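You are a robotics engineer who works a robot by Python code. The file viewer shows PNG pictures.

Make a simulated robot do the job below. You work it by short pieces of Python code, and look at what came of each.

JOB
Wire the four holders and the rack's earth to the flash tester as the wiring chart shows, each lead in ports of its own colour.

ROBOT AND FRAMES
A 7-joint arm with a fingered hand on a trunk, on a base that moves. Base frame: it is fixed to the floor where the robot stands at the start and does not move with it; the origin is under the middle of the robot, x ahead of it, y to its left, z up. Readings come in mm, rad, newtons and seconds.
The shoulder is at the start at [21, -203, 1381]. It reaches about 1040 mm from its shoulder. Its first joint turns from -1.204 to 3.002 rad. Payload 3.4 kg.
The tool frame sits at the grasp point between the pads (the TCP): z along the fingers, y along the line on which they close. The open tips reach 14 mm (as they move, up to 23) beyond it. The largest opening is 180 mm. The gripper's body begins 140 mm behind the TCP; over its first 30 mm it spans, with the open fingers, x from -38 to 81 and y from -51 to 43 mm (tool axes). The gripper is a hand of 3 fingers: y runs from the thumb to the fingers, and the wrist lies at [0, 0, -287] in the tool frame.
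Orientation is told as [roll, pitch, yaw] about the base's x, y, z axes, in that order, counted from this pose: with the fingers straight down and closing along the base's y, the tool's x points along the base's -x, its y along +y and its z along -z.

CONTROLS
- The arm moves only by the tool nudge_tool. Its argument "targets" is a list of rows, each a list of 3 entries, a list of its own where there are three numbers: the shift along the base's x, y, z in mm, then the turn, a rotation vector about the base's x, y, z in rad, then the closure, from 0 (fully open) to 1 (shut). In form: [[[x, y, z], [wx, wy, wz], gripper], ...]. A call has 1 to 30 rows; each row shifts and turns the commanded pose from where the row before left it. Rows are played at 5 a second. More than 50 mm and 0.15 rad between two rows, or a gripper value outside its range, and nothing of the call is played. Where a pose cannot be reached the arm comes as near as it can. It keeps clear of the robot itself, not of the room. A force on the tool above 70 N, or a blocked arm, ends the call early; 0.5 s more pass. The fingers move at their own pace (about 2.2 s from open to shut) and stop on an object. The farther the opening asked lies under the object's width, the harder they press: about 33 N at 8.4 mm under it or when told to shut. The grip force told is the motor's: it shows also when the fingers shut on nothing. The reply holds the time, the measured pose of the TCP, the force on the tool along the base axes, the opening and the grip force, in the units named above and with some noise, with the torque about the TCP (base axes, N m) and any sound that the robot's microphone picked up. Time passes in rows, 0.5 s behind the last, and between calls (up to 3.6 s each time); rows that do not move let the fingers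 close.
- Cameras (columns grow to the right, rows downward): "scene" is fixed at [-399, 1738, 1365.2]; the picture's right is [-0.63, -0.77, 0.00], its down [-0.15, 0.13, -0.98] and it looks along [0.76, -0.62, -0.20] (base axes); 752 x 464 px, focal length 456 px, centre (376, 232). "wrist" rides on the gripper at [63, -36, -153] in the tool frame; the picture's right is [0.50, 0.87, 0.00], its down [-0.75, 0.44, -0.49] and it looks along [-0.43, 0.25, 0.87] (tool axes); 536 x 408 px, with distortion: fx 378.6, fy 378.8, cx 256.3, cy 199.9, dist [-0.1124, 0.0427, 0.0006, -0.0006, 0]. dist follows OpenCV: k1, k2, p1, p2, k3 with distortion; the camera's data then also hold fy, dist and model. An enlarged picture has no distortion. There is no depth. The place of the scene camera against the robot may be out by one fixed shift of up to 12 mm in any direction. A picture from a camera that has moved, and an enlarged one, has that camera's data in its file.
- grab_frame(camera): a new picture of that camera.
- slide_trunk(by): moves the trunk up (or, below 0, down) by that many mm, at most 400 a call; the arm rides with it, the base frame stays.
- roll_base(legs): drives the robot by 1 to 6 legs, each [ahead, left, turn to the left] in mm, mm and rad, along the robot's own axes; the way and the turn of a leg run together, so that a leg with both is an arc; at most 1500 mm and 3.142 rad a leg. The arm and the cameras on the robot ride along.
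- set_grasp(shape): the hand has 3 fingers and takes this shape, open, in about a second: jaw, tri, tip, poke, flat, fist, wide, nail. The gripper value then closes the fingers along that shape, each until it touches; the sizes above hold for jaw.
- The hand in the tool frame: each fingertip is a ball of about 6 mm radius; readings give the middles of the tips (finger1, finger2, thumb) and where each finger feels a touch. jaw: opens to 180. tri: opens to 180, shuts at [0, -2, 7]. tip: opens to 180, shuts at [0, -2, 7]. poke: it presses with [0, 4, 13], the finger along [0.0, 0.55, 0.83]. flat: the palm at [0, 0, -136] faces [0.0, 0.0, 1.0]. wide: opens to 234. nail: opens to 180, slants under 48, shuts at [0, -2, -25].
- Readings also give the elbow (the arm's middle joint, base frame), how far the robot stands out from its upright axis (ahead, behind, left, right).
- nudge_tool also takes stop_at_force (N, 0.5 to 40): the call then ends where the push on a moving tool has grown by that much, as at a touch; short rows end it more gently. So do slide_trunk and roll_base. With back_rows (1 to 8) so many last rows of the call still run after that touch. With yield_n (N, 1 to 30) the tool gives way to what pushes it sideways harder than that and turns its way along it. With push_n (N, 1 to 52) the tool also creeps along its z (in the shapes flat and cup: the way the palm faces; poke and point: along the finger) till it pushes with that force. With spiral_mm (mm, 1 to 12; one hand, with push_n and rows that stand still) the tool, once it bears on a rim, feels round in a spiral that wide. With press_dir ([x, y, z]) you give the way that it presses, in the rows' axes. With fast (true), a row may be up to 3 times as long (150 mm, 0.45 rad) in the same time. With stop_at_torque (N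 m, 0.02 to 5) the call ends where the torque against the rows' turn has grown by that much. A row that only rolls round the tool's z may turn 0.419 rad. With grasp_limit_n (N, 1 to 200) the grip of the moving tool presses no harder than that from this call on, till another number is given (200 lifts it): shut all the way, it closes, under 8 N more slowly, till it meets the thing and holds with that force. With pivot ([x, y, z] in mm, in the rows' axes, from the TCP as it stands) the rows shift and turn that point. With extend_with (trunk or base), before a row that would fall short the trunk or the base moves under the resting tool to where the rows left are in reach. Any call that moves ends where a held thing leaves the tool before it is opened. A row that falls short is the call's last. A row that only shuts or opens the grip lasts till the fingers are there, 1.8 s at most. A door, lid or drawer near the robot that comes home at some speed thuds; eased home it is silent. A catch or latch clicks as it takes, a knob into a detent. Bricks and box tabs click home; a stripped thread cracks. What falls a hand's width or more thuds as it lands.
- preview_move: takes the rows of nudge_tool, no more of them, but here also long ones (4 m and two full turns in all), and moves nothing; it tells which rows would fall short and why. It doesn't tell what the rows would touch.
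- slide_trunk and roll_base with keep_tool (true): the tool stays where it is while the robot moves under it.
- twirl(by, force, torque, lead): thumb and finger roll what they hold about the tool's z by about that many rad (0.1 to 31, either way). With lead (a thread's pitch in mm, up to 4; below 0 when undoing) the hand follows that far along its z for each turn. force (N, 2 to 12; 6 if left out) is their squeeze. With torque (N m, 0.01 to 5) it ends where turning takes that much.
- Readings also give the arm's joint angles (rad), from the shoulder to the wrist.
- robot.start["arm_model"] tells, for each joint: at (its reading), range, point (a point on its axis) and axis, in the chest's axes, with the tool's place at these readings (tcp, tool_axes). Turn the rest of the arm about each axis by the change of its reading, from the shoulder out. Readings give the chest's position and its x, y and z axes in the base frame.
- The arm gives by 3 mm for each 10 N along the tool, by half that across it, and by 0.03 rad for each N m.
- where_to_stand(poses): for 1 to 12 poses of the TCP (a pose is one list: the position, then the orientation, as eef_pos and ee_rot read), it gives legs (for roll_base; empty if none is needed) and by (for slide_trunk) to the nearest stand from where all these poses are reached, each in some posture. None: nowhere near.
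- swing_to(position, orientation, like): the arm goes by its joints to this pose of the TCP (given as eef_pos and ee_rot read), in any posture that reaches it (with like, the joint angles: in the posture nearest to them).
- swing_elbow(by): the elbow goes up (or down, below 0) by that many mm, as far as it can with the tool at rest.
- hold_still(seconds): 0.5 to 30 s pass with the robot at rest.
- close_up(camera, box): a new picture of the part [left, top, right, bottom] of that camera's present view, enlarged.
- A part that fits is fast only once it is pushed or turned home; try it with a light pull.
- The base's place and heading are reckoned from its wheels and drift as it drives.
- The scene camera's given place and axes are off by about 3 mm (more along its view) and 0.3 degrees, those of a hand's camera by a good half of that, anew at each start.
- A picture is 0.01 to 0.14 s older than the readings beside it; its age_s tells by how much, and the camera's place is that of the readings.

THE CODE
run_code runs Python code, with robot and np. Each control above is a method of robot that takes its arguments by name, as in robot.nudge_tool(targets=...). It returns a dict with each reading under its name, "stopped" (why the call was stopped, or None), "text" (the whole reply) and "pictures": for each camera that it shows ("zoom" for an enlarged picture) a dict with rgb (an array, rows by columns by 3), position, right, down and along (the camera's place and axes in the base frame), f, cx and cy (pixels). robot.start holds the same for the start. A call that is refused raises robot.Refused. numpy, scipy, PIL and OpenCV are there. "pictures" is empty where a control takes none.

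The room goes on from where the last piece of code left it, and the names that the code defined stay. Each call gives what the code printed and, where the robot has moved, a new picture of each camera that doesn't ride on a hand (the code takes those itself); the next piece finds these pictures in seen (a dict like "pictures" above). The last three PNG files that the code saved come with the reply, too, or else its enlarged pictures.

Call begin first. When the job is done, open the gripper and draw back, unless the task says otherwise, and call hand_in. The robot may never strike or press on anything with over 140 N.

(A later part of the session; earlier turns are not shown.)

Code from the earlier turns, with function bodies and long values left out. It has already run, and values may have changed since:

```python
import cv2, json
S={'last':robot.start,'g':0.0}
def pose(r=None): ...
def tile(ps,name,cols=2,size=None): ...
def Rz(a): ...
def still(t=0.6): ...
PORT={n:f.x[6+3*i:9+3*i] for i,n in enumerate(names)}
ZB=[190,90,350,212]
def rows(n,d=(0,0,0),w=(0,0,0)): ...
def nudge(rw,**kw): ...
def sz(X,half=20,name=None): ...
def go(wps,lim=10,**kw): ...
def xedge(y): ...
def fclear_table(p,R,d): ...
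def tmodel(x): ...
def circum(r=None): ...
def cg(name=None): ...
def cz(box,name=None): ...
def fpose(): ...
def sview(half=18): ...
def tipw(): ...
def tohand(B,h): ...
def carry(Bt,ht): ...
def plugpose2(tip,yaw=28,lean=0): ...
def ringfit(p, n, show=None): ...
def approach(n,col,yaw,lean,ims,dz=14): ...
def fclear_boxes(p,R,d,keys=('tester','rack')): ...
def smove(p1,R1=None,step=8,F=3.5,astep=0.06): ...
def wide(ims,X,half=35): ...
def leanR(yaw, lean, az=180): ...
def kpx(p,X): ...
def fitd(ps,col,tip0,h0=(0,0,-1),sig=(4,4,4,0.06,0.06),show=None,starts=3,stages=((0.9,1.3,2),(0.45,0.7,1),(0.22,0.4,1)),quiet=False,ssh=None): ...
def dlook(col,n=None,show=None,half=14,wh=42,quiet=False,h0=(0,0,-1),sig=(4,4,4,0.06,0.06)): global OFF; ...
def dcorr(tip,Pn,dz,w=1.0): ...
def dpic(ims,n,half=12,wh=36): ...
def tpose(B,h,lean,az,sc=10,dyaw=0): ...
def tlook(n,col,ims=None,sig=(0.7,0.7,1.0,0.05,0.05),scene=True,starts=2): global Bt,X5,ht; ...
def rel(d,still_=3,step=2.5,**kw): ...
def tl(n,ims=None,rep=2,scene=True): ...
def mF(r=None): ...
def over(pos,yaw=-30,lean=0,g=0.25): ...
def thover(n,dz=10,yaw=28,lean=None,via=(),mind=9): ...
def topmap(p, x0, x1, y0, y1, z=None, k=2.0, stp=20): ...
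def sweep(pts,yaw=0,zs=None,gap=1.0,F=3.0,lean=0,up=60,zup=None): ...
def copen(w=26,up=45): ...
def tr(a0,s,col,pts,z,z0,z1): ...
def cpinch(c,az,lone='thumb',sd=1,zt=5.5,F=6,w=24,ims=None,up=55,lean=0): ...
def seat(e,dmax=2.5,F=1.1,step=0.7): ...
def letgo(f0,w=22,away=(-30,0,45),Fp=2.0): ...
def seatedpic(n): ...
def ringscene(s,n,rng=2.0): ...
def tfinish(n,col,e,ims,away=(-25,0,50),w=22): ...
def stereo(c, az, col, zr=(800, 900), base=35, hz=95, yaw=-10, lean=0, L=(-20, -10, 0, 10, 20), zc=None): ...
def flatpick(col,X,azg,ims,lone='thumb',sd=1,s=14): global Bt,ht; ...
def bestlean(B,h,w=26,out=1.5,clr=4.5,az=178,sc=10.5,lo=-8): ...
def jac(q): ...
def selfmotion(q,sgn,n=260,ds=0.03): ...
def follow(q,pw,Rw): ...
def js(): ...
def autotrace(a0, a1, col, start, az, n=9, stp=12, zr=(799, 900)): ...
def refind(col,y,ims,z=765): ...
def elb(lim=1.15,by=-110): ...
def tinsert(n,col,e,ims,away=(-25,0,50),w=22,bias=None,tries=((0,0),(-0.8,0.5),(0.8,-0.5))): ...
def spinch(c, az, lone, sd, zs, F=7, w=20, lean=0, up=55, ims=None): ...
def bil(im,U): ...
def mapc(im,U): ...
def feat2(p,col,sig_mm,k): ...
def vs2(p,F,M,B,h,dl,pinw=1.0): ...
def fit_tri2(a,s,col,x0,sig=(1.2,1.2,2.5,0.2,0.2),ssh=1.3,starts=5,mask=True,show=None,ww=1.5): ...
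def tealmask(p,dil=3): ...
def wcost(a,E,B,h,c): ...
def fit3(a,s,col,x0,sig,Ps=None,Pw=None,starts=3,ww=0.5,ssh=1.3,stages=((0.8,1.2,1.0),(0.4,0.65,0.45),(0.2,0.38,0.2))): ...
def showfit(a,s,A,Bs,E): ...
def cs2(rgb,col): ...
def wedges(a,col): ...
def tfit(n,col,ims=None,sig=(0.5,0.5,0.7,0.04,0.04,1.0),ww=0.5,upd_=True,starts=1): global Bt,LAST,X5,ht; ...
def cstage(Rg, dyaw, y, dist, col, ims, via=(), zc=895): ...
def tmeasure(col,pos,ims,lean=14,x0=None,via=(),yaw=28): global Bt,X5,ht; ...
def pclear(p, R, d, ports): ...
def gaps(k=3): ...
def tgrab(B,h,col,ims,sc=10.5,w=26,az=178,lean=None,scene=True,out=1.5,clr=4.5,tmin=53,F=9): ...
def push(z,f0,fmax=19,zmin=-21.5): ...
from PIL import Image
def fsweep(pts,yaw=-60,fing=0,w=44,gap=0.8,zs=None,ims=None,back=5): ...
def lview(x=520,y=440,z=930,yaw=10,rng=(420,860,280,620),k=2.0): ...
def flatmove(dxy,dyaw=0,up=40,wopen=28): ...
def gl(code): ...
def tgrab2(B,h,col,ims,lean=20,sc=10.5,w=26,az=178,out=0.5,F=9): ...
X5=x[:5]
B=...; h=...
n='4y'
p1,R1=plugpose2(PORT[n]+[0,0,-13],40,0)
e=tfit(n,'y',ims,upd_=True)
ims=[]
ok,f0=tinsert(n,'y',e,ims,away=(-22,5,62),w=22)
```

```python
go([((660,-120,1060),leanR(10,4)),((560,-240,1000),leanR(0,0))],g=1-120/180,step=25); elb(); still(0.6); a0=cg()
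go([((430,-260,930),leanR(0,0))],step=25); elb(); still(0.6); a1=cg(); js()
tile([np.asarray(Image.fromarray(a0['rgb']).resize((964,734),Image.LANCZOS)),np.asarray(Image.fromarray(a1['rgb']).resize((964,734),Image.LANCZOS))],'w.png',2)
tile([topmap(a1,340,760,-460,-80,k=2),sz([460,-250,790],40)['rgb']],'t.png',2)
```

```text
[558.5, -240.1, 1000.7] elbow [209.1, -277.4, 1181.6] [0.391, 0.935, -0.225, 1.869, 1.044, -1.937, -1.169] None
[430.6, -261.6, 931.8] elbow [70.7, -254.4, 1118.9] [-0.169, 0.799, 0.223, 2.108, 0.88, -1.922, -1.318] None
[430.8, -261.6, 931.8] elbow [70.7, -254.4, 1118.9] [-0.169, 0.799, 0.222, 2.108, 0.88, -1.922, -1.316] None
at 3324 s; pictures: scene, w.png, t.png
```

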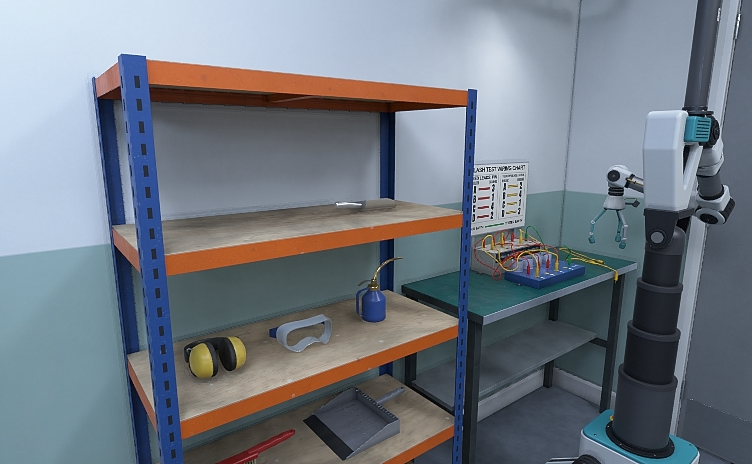

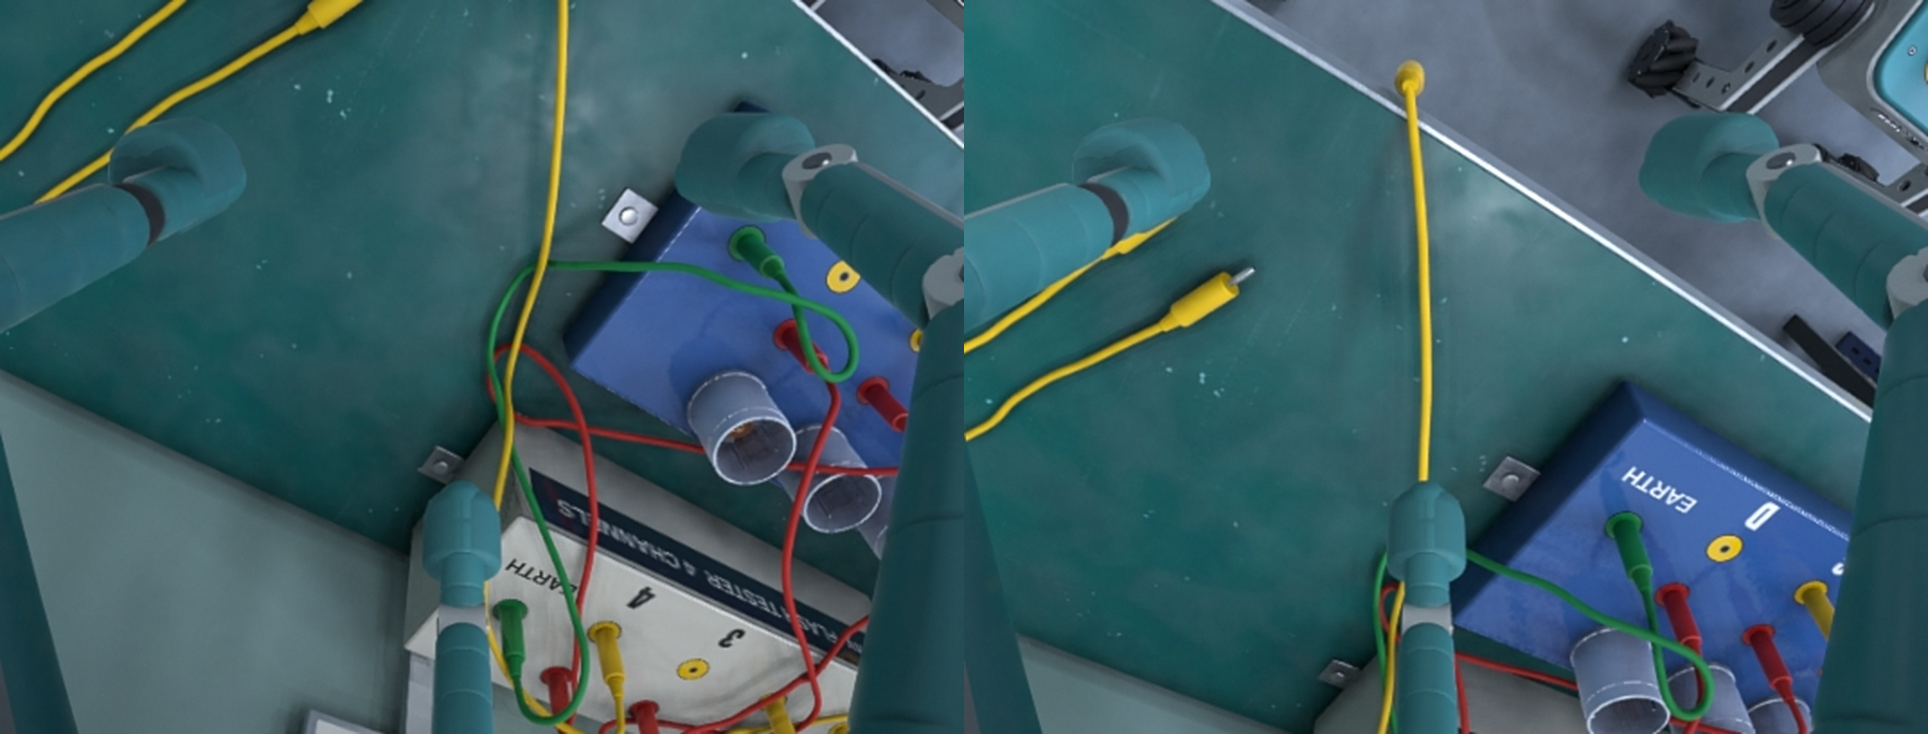

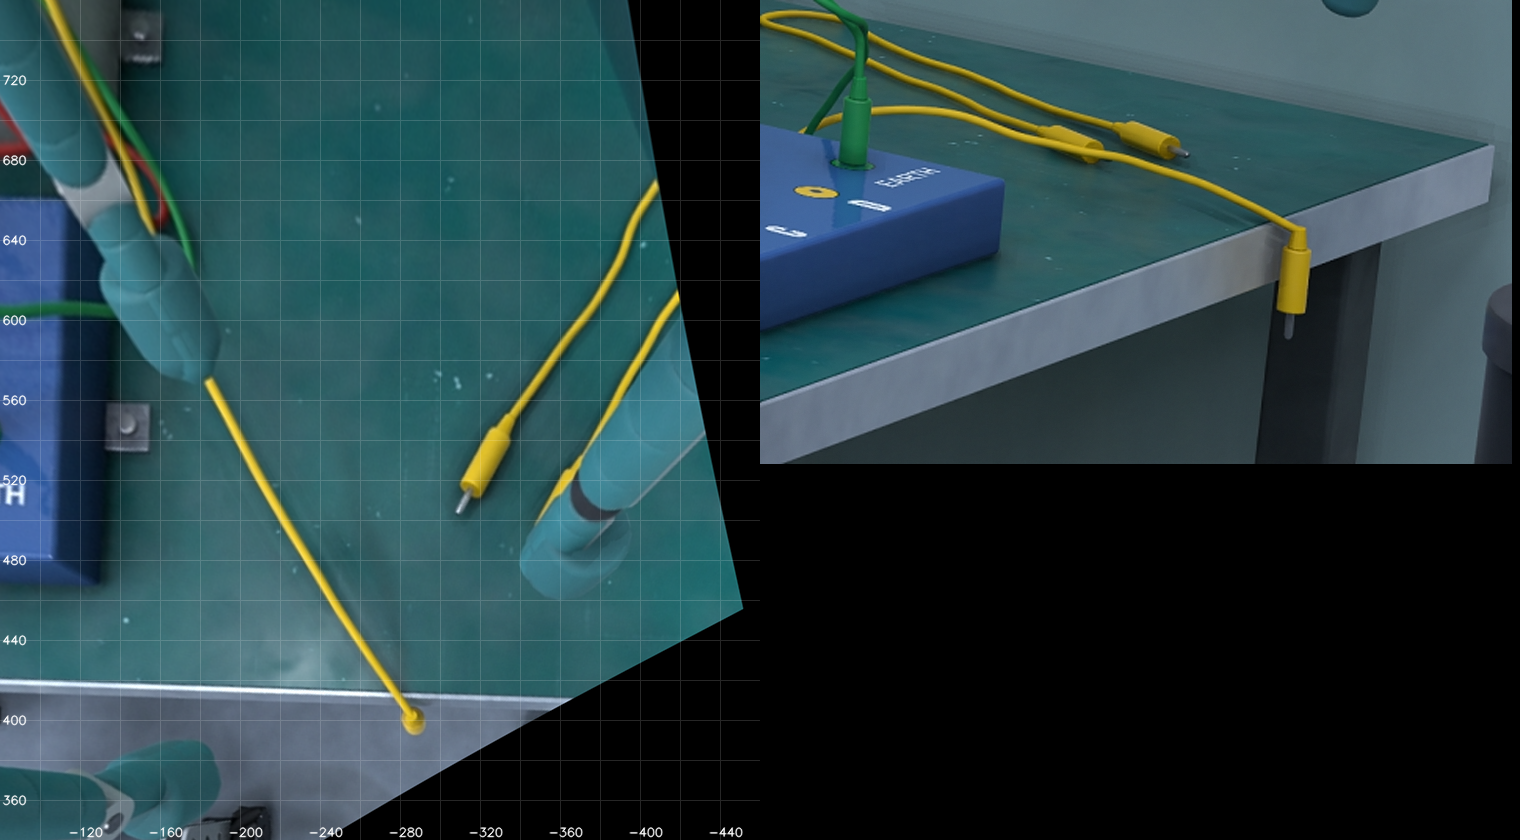

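```python
go([((430,-300,900),leanR(0,0))],step=25); still(0.6); a0=cg()
go([((430,-230,900),leanR(0,0))],step=25); still(0.6); a2=cg()
T=autotrace(a1,a2,'y',(410,-281),29,n=9,stp=12,zr=(795,860))
T=autotrace(a0,a2,'y',(410,-281),29,n=9,stp=12,zr=(795,860))
tile([a0['rgb'],a2['rgb']],'w.png',2); print(xedge(-285))
```

```text
(np.int64(250), np.int64(77)) [[419.4, -273.6, 802.4]]
(np.int64(252), np.int64(97)) [[431.1, -265.3, 804.4]]
(np.int64(253), np.int64(109)) [[438.1, -260.5, 806.8]]
(np.int64(254), np.int64(123)) [[446.5, -254.9, 809.1]]
(np.int64(255), np.int64(139)) [[456.5, -248.4, 811.5]]
(np.int64(255), np.int64(153)) [[466.6, -242.6, 811.3]]
(np.int64(256), np.int64(172)) [[478.4, -235.0, 816.0]]
(np.int64(256), np.int64(180)) [[484.3, -231.7, 816.4]]
(np.int64(256), np.int64(193)) [[494.7, -225.7, 815.8]]
(np.int64(296), np.int64(112)) [[416.6, -275.0, 801.9]]
(np.int64(298), np.int64(134)) [[428.0, -266.5, 806.2]]
(np.int64(299), np.int64(150)) [[436.4, -260.7, 810.5]]
(np.int64(300), np.int64(165)) [[444.2, -255.3, 814.4]]
(np.int64(300), np.int64(180)) [[453.3, -249.5, 815.9]]
(np.int64(300), np.int64(200)) [[464.8, -242.5, 820.6]]
(np.int64(300), np.int64(208)) [[470.0, -239.2, 821.3]]
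(np.int64(300), np.int64(217)) [[475.6, -235.6, 822.8]]
(np.int64(299), np.int64(233)) [[487.6, -228.6, 822.9]]
413.06054914099934
at 3328 s; pictures: scene, w.png
```

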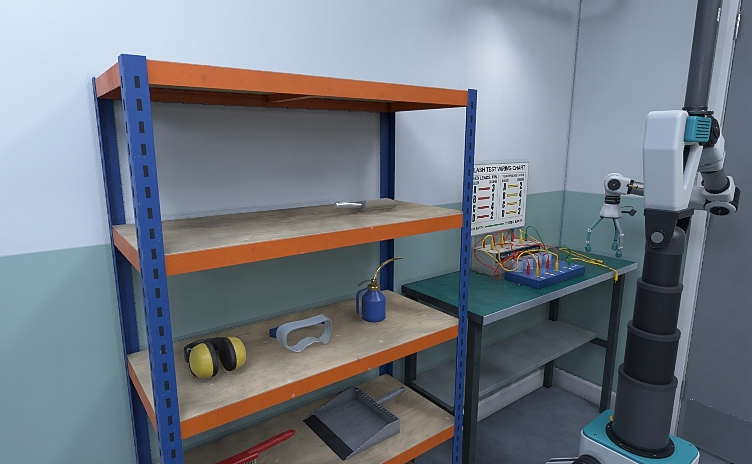

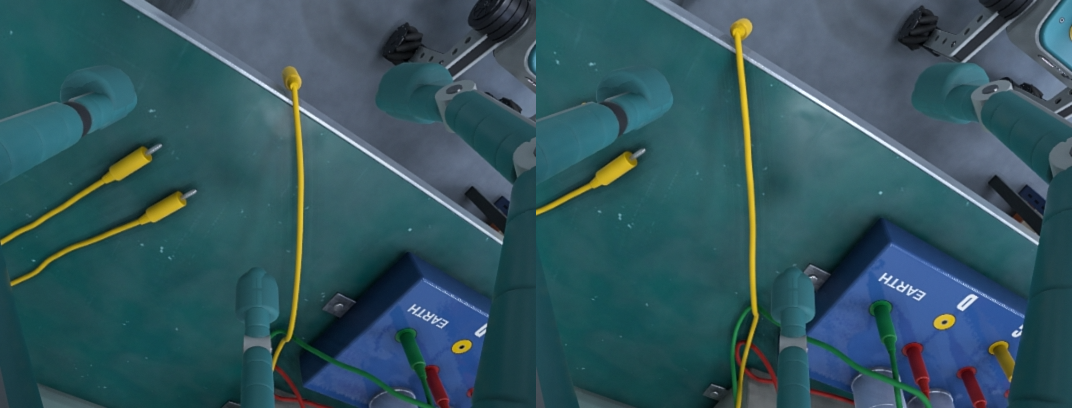

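```python
ims=[]
Rg=cpinch((445,-255,812.5),214,'thumb',1,zt=6,w=22,ims=ims)
p0,Ra=pose(); smove(p0+[0,5,35],Ra,step=6,F=2.5); nudge(rows(2)); ims.append(cv2.resize(sz([430,-260,820],28)['rgb'],(536,331)))
tile(ims,'w.png',3); print(S['last']['width'])
```

```text
pinch [443.2, -251.3, 819.2] mF [0.05, -0.09, -0.04] w 0.0 gf 6.2 tips [[4.3, 4.1, 9.4], [-4.4, 3.8, 8.2], [0.6, -3.8, 7.7]] touch None []
0.0
at 3339 s; pictures: scene, w.png
```

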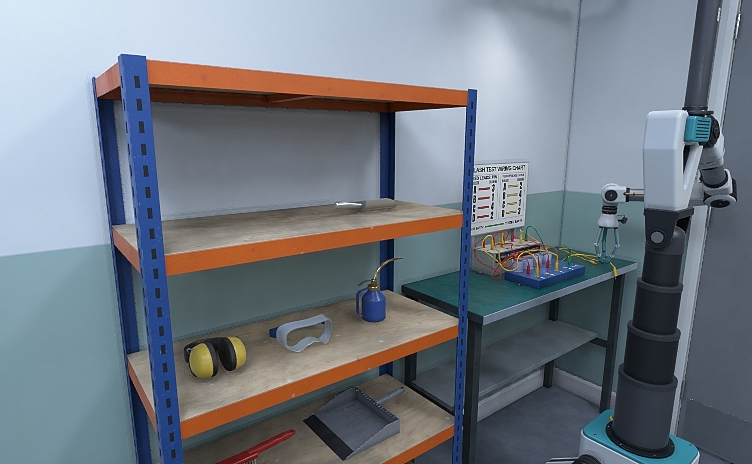

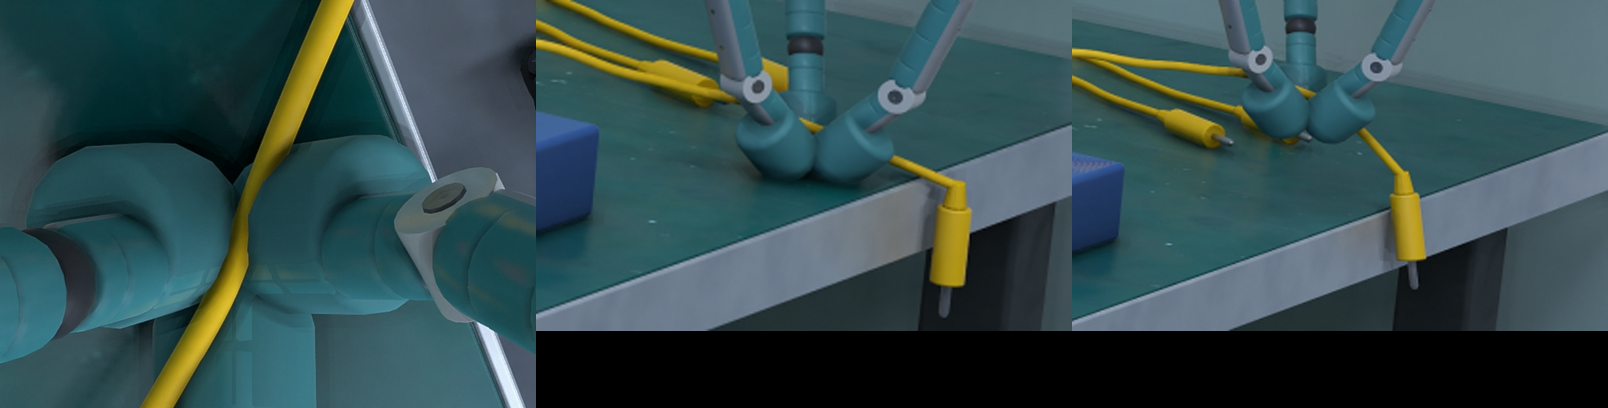

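```python
ims=[]
y=-228; xe=xedge(y); R2=Rz(np.radians(-22))@Rg
for w_ in [(np.array([xe+10,y,858.]),R2),(np.array([xe-4,y,835.]),R2)]:
    smove(*w_,step=6,F=2.5)
    ims.append(cv2.resize(sz([xe,y,810],28)['rgb'],(536,331)))
smove(np.array([xe+8,y,818.]),R2,step=5,F=2.5); ims.append(cv2.resize(sz([xe,y,810],28)['rgb'],(536,331)))
tile(ims,'w.png',3)
```

```text
at 3344 s; pictures: scene, w.png
```

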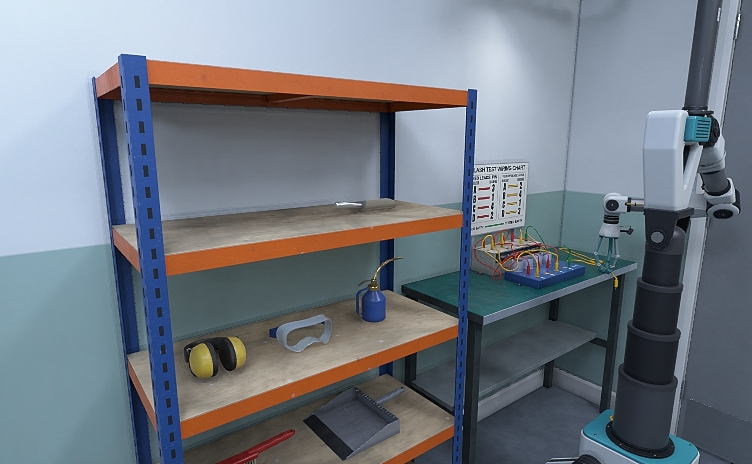

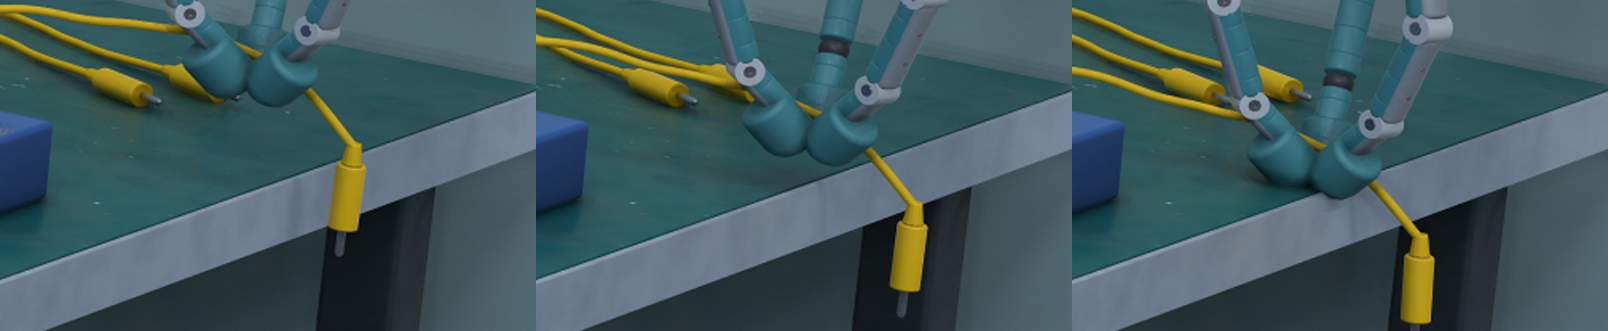

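```python
ims=[]
copen(w=24,up=45); elb()
B,h=refind('y',-240,ims)
print(B,h,[(l,round(fclear_table(tpose(B,h,l,178,10.5)[0],tpose(B,h,l,178,10.5)[1],13),1)) for l in (10,16,20,24,28)])
tile(ims,'w.png',3)
```

```text
blob [ 386.043 -241.75   754.458] [0.22125429769621116, 0.22125429769628488] [-0.007  0.01  -1.   ]
fitw B [ 386.326 -241.833  766.854] az 116.9 el -89.1 [(66, 0.25), (177, 0.11)]
from edge 28.2
[ 386.326 -241.833  766.854] [-0.007  0.015 -1.   ] [(10, 5.8), (16, 8.4), (20, 10.3), (24, 12.2), (28, 14.1)]
at 3350 s; pictures: scene, w.png
```

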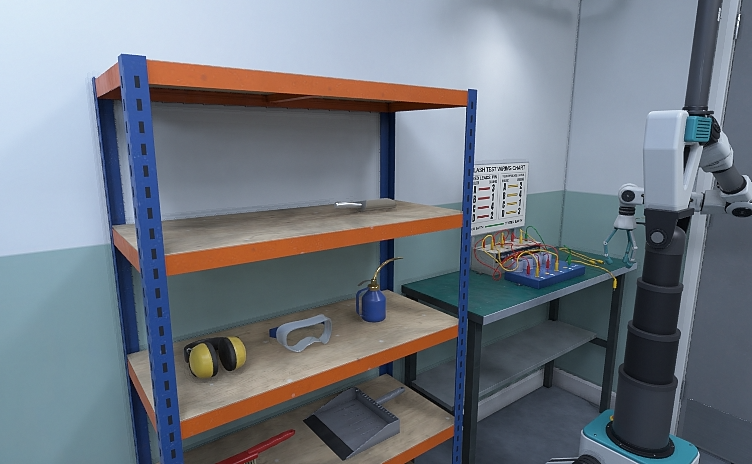

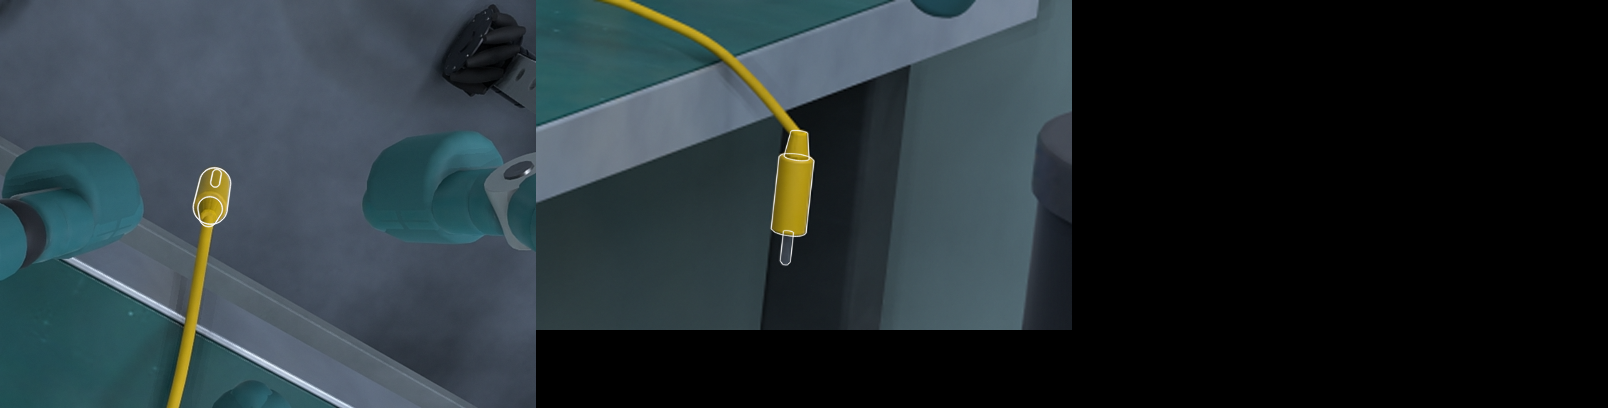

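```python
ims=[]; n='By'
lean=tgrab(B,h,'y',ims,lean=22,out=0.3)
print(gaps(),pose()[0]); ims.append(cz(ZB)['rgb']); tile(ims,'w.png',3); js()
```

```text
lean 22 t 68 clear 11.5
grip pt off [-0.6 -1.7 -1.3] h [-0.    0.01 -1.  ]
  gaps [18.6 14.9 16. ] w 8.0
grip pt off [0.2 1.  2.9] h [-0.    0.01 -1.  ]
  gaps [19.1 17.8 15.9] w 6.3
grip pt off [0.3 1.7 2.3] h [-0.    0.02 -1.  ]
  gaps [19.5 18.7 15.8] w 8.6
grip pt off [2.1 1.3 2.6] h [-0.01  0.02 -1.  ]
  gaps [17.2 17.8 18.6] w 8.6
[16.6 16.3 18.6] [ 361.  -238.1  785.1]
[361.0, -238.1, 785.1] elbow [-102.4, -213.6, 1152.4] [-0.787, 0.665, 0.195, 2.131, 0.494, -0.977, -1.801] None
at 3388 s; pictures: scene, w.png
```

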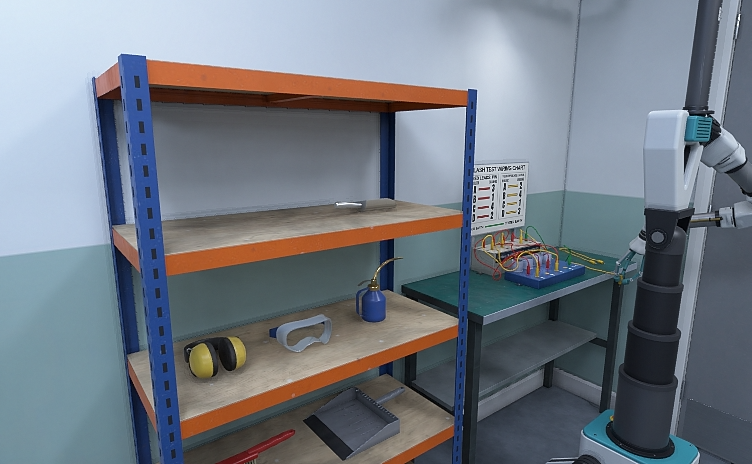

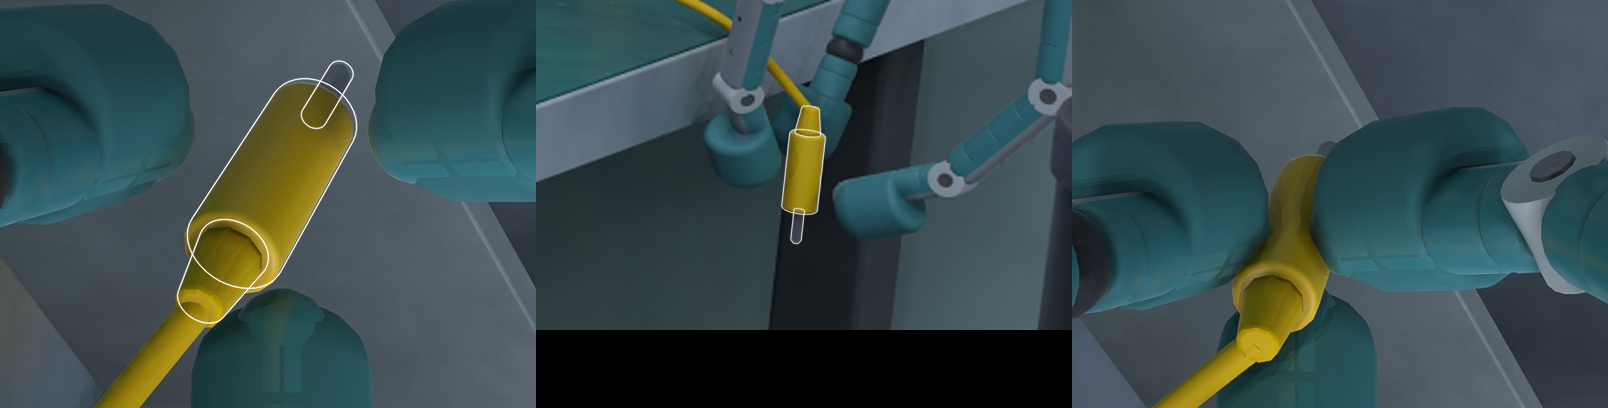

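```python
ims=[]
tmeasure('y',(510,86,940),ims,lean=6,via=[(480,-220,970),(600,-150,1080),(610,20,1080),(535,85,1010)])
print(X5,gaps()); js()
tile(ims[:1],'w.png',1); tile([cg()['rgb'],sz([610,0,900],55)['rgb']],'t.png',2)
```

```text
[480.0, -219.5, 968.9] elbow [113.1, -246.9, 1115.5] [-0.035, 0.785, 0.129, 2.175, 0.864, -1.937, -1.705] None
fit3 c [ 0.3 -0.2] s 10.5 h [0.259 0.034 0.965] tip [ 8.8  0.9 37.9] sh [ 0.9 -1.2] in 44/129 [-53, -50, -50]
[ 0.339 -0.204 10.467  0.269  0.035] [16.5 17.  18.9]
[510.7, 86.3, 939.6] elbow [303.5, -232.9, 1191.8] [0.805, 0.82, -1.241, 2.279, 0.906, -1.667, -0.735] None
at 3426 s; pictures: scene, w.png, t.png
```

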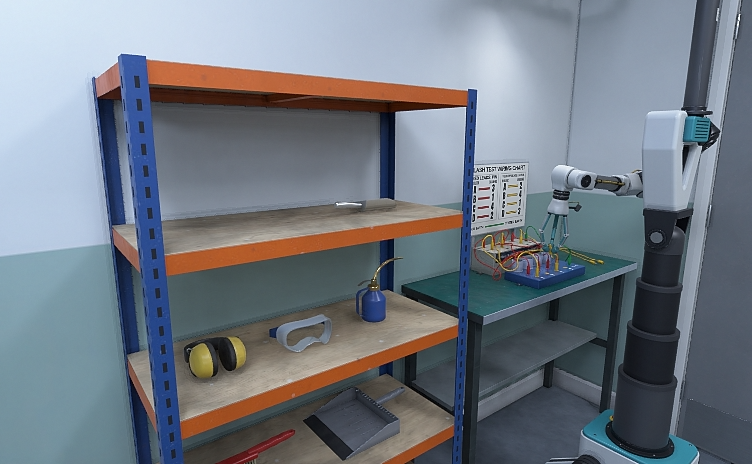

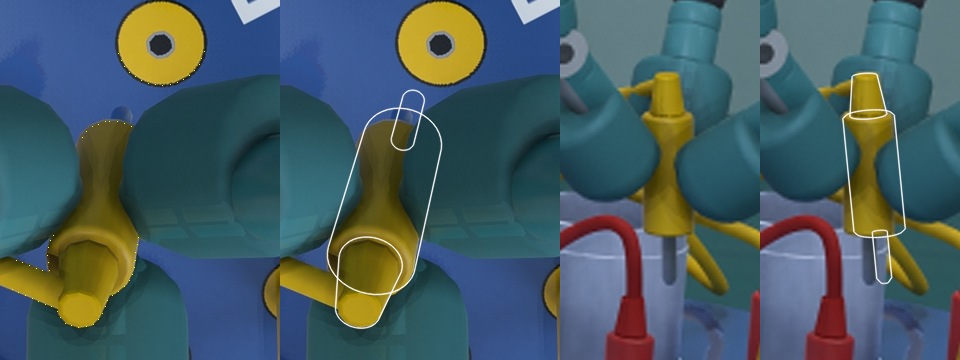

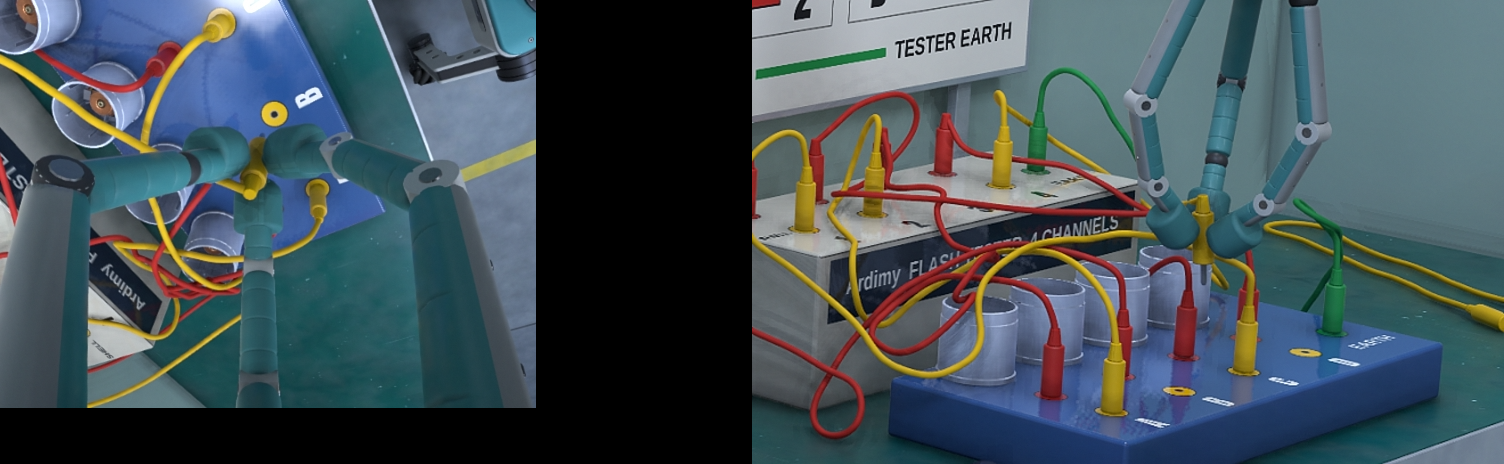

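```python
smove(np.array([515,80,978.]),None,step=8,F=2.5); still(0.6); print(S['last'].get('mean force'))
x0=np.r_[circum(),10.5,0.18,0.06]
a=cz(ZB); s=sview()
x,A,Bs,E=fit3(a,s,'y',x0,(1.2,1.2,2.5,0.12,0.12),starts=3)
X5=x[:5]; Bt,ht=tmodel(X5); tile([showfit(a,s,A,Bs,E)],'w.png',1); print(gaps())
for yw in (28,15,40):
    p1,R1=plugpose2(PORT[n]+[0,0,-13],yw,0); print(yw,pclear(p1,R1,11,['Br','Ay','Cy','Ar','Cr']),pclear(p1,R1,17,['Br','Ay','Cy','Ar','Cr']))
```

```text
[0.22, -0.46, -0.1]
fit3 c [-0.9 -0.1] s 10.3 h [0.184 0.042 0.982] tip [ 5.1  1.3 38.6] sh [-1. -1.] in 64/93 [-79, -79, -50]
[16.5 17.  18.9]
28 {'Br': 22.7, 'Ay': 29.3, 'Cy': 28.9, 'Ar': 35.6, 'Cr': 37.3} {'Br': 22.0, 'Ay': 25.9, 'Cy': 25.5, 'Ar': 29.9, 'Cr': 32.0}
15 {'Br': 18.6, 'Ay': 35.3, 'Cy': 26.3, 'Ar': 35.5, 'Cr': 41.4} {'Br': 17.7, 'Ay': 33.5, 'Cy': 21.5, 'Ar': 30.0, 'Cr': 36.7}
40 {'Br': 20.0, 'Ay': 25.6, 'Cy': 33.5, 'Ar': 38.1, 'Cr': 35.5} {'Br': 18.6, 'Ay': 20.8, 'Cy': 31.7, 'Ar': 33.0, 'Cr': 30.7}
at 3429 s; pictures: scene, w.png
```

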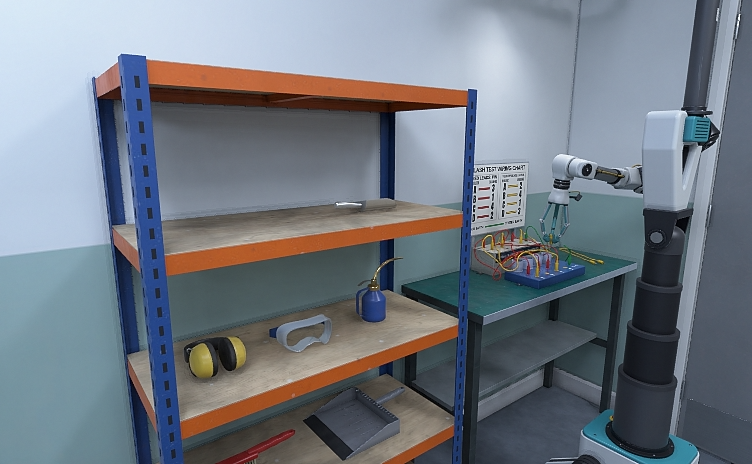

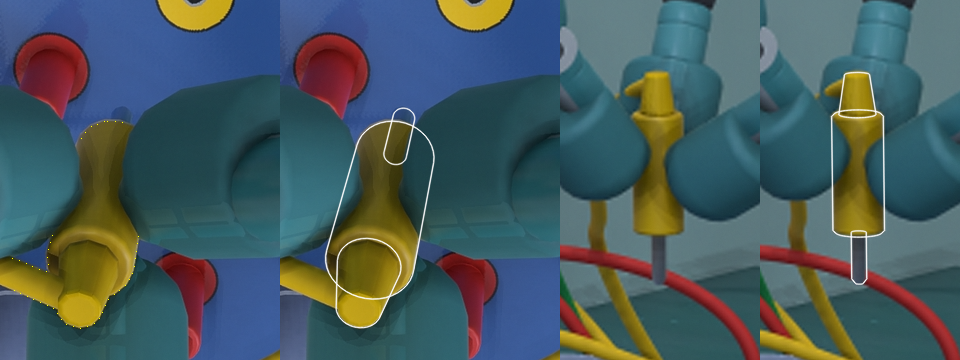

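```python
ims=[]
thover(n,dz=12,yaw=28)
e=tfit(n,'y',ims,upd_=False); print(gaps(),S['last'].get('mean force'))
tile(ims,'w.png',1); tile([cg()['rgb'],sz([560,60,880],32)['rgb']],'t.png',2)
```

```text
lean 0 (127.01999394167487, 'holders', array([512.,  96., 888.])) {'tester': 154.0, 'rack': 7.0, 'holders': 55.6}
fit3 c [-0.6 -0.1] s 10.7 h [0.179 0.044 0.983] tip [ 5.2  1.3 38.3] sh [-1.4 -0. ] in 65/153 [-72]
  err [ 0.64  1.06 13.63] (prior [ 1.21  1.52 12.02] ) h [ 0.009 -0.001 -1.   ] ring 67 0.98 [-0.1 -2. ]
[16.5 17.  18.9] [0.15, 0.25, 0.24]
at 3436 s; pictures: scene, w.png, t.png
```

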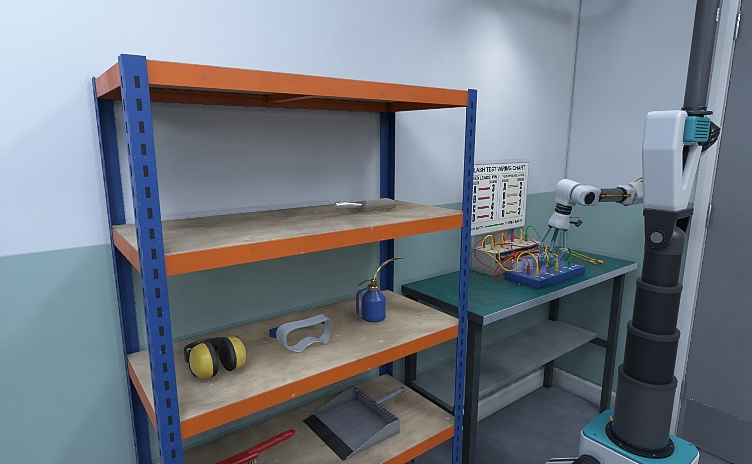

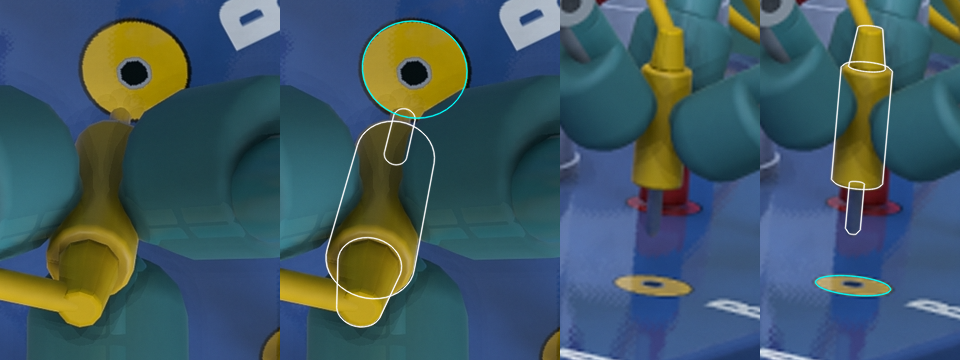

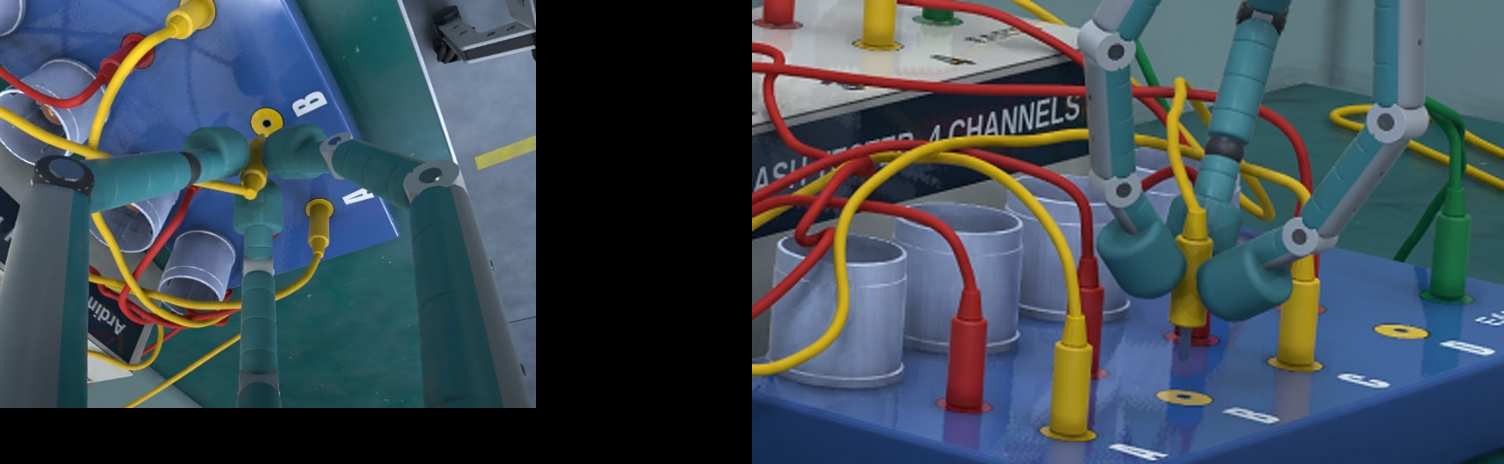

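```python
ims=[]
e=tfit(n,'y',None,upd_=True)
ok,f0=tinsert(n,'y',e,ims,away=(-15,0,62),w=22)
print(ok,f0,pose()[0])
tile(ims,'w.png',1)
tile([cg()['rgb'],sz([620,0,880],55)['rgb']],'t.png',2)
```

```text
fit3 c [-0.6 -0.1] s 10.7 h [0.178 0.044 0.983] tip [ 5.2  1.3 38.2] sh [-1.3 -0. ] in 61/155 [-71]
  err [ 0.86  0.66 13.47] (prior [ 1.39  1.12 11.92] ) h [ 0.01  -0.002 -1.   ] ring 66 0.98 [-0.1 -1.9]
fit3 c [-0.5 -0.3] s 10.8 h [0.176 0.035 0.984] tip [ 5.2  0.9 38.2] sh [-0.9 -0. ] in 53/175 [-65]
  err [-0.34 -0.63  3.38] (prior [-0.22  0.01  2.52] ) h [ 0.015 -0.007 -1.   ] ring 47 0.95 [-1.2 -0.5]
  seat 1.4:-0.1 0.7:0.2 -0.0:0.1 -0.7:0.1 -1.4:0.5 -2.1:1.7
fit3 c [-0.4 -0.3] s 11.2 h [0.181 0.052 0.982] tip [ 5.4  1.4 37.8] sh [-1.2 -0. ] in 52/157 [-67]
  err [-0.18  0.1  -2.07] (prior [ 0.53  0.53 -3.53] ) h [ 0.004  0.005 -1.   ] ring 41 0.93 [-1.3 -1.1]
  push -3:1.7 -4:2.7 -5:3.3 -6:4.3 -7:4.6 -8:3.5 -10:4.9 -11:5.7 -12:7.4 -14:8.6 -15:10.5 -16:11.0 -18:9.6 side [-1.3 -0.4] SNAP
  pull [3.3, 1.3, 0.7, -1.2, -2.2] HELD
True [-0.23  0.1  -0.1 ] [488.7  95.7 957.8]
at 3465 s; pictures: scene, w.png, t.png
```

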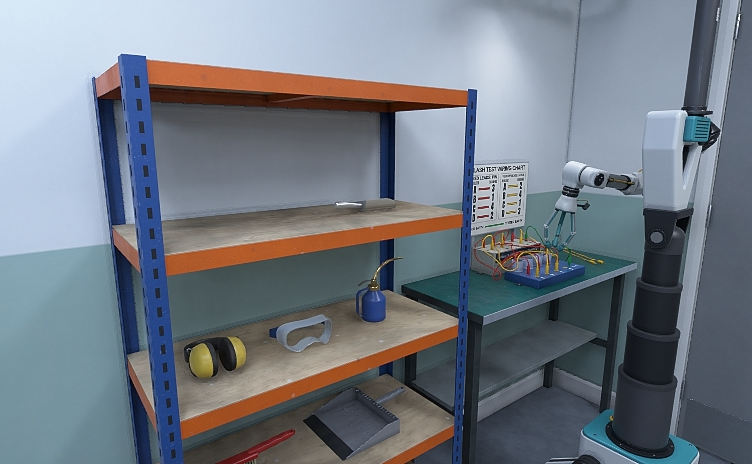

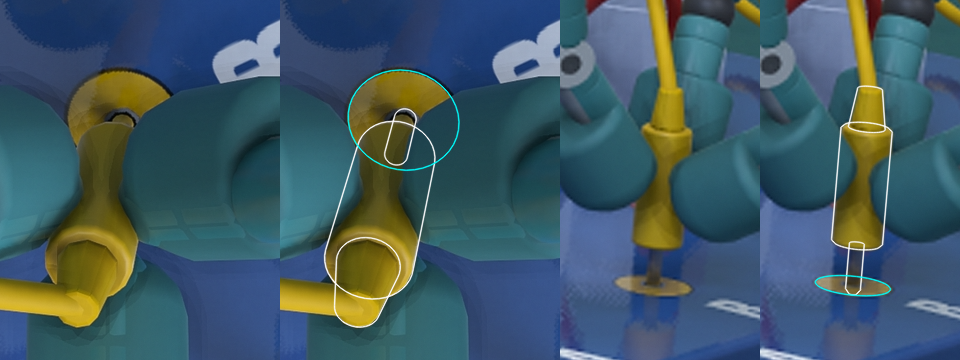

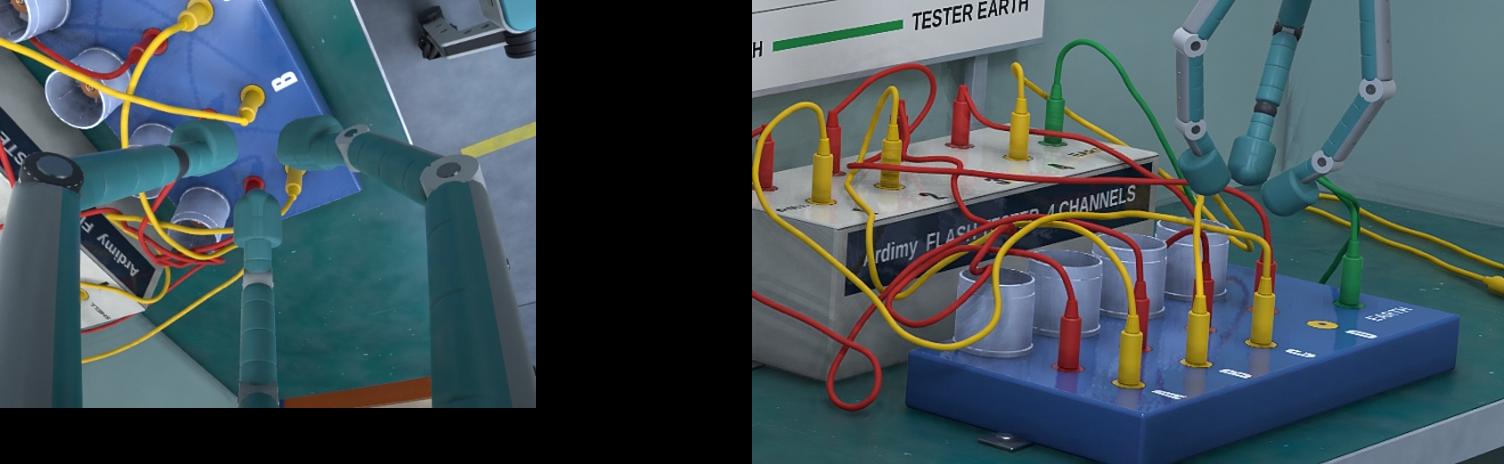

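```python
go([((520,70,1030),leanR(20,5)),((690,-20,1050),leanR(10,8))],g=1-110/180,step=25); still(0.6); a0=cg(); elb()
go([((560,-120,1040),leanR(0,0))],step=25); elb(); still(0.6); a2=cg()
go([((520,-350,950),leanR(0,0))],g=1-130/180,step=25); elb(); still(0.6); a1=cg(); js()
tile([np.asarray(Image.fromarray(a0['rgb']).resize((964,734),Image.LANCZOS)),np.asarray(Image.fromarray(a2['rgb']).resize((964,734),Image.LANCZOS))],'w.png',2)
tile([topmap(a1,400,820,-530,-150,k=2)],'t.png',1)
```

```text
[519.9, -347.8, 948.6] elbow [147.6, -317.8, 1222.1] [0.161, 1.131, -0.15, 1.721, 1.136, -1.651, -1.367] None
[520.1, -347.7, 948.5] elbow [147.6, -317.8, 1222.1] [0.162, 1.129, -0.152, 1.721, 1.134, -1.653, -1.367] None
at 3477 s; pictures: scene, w.png, t.png
```

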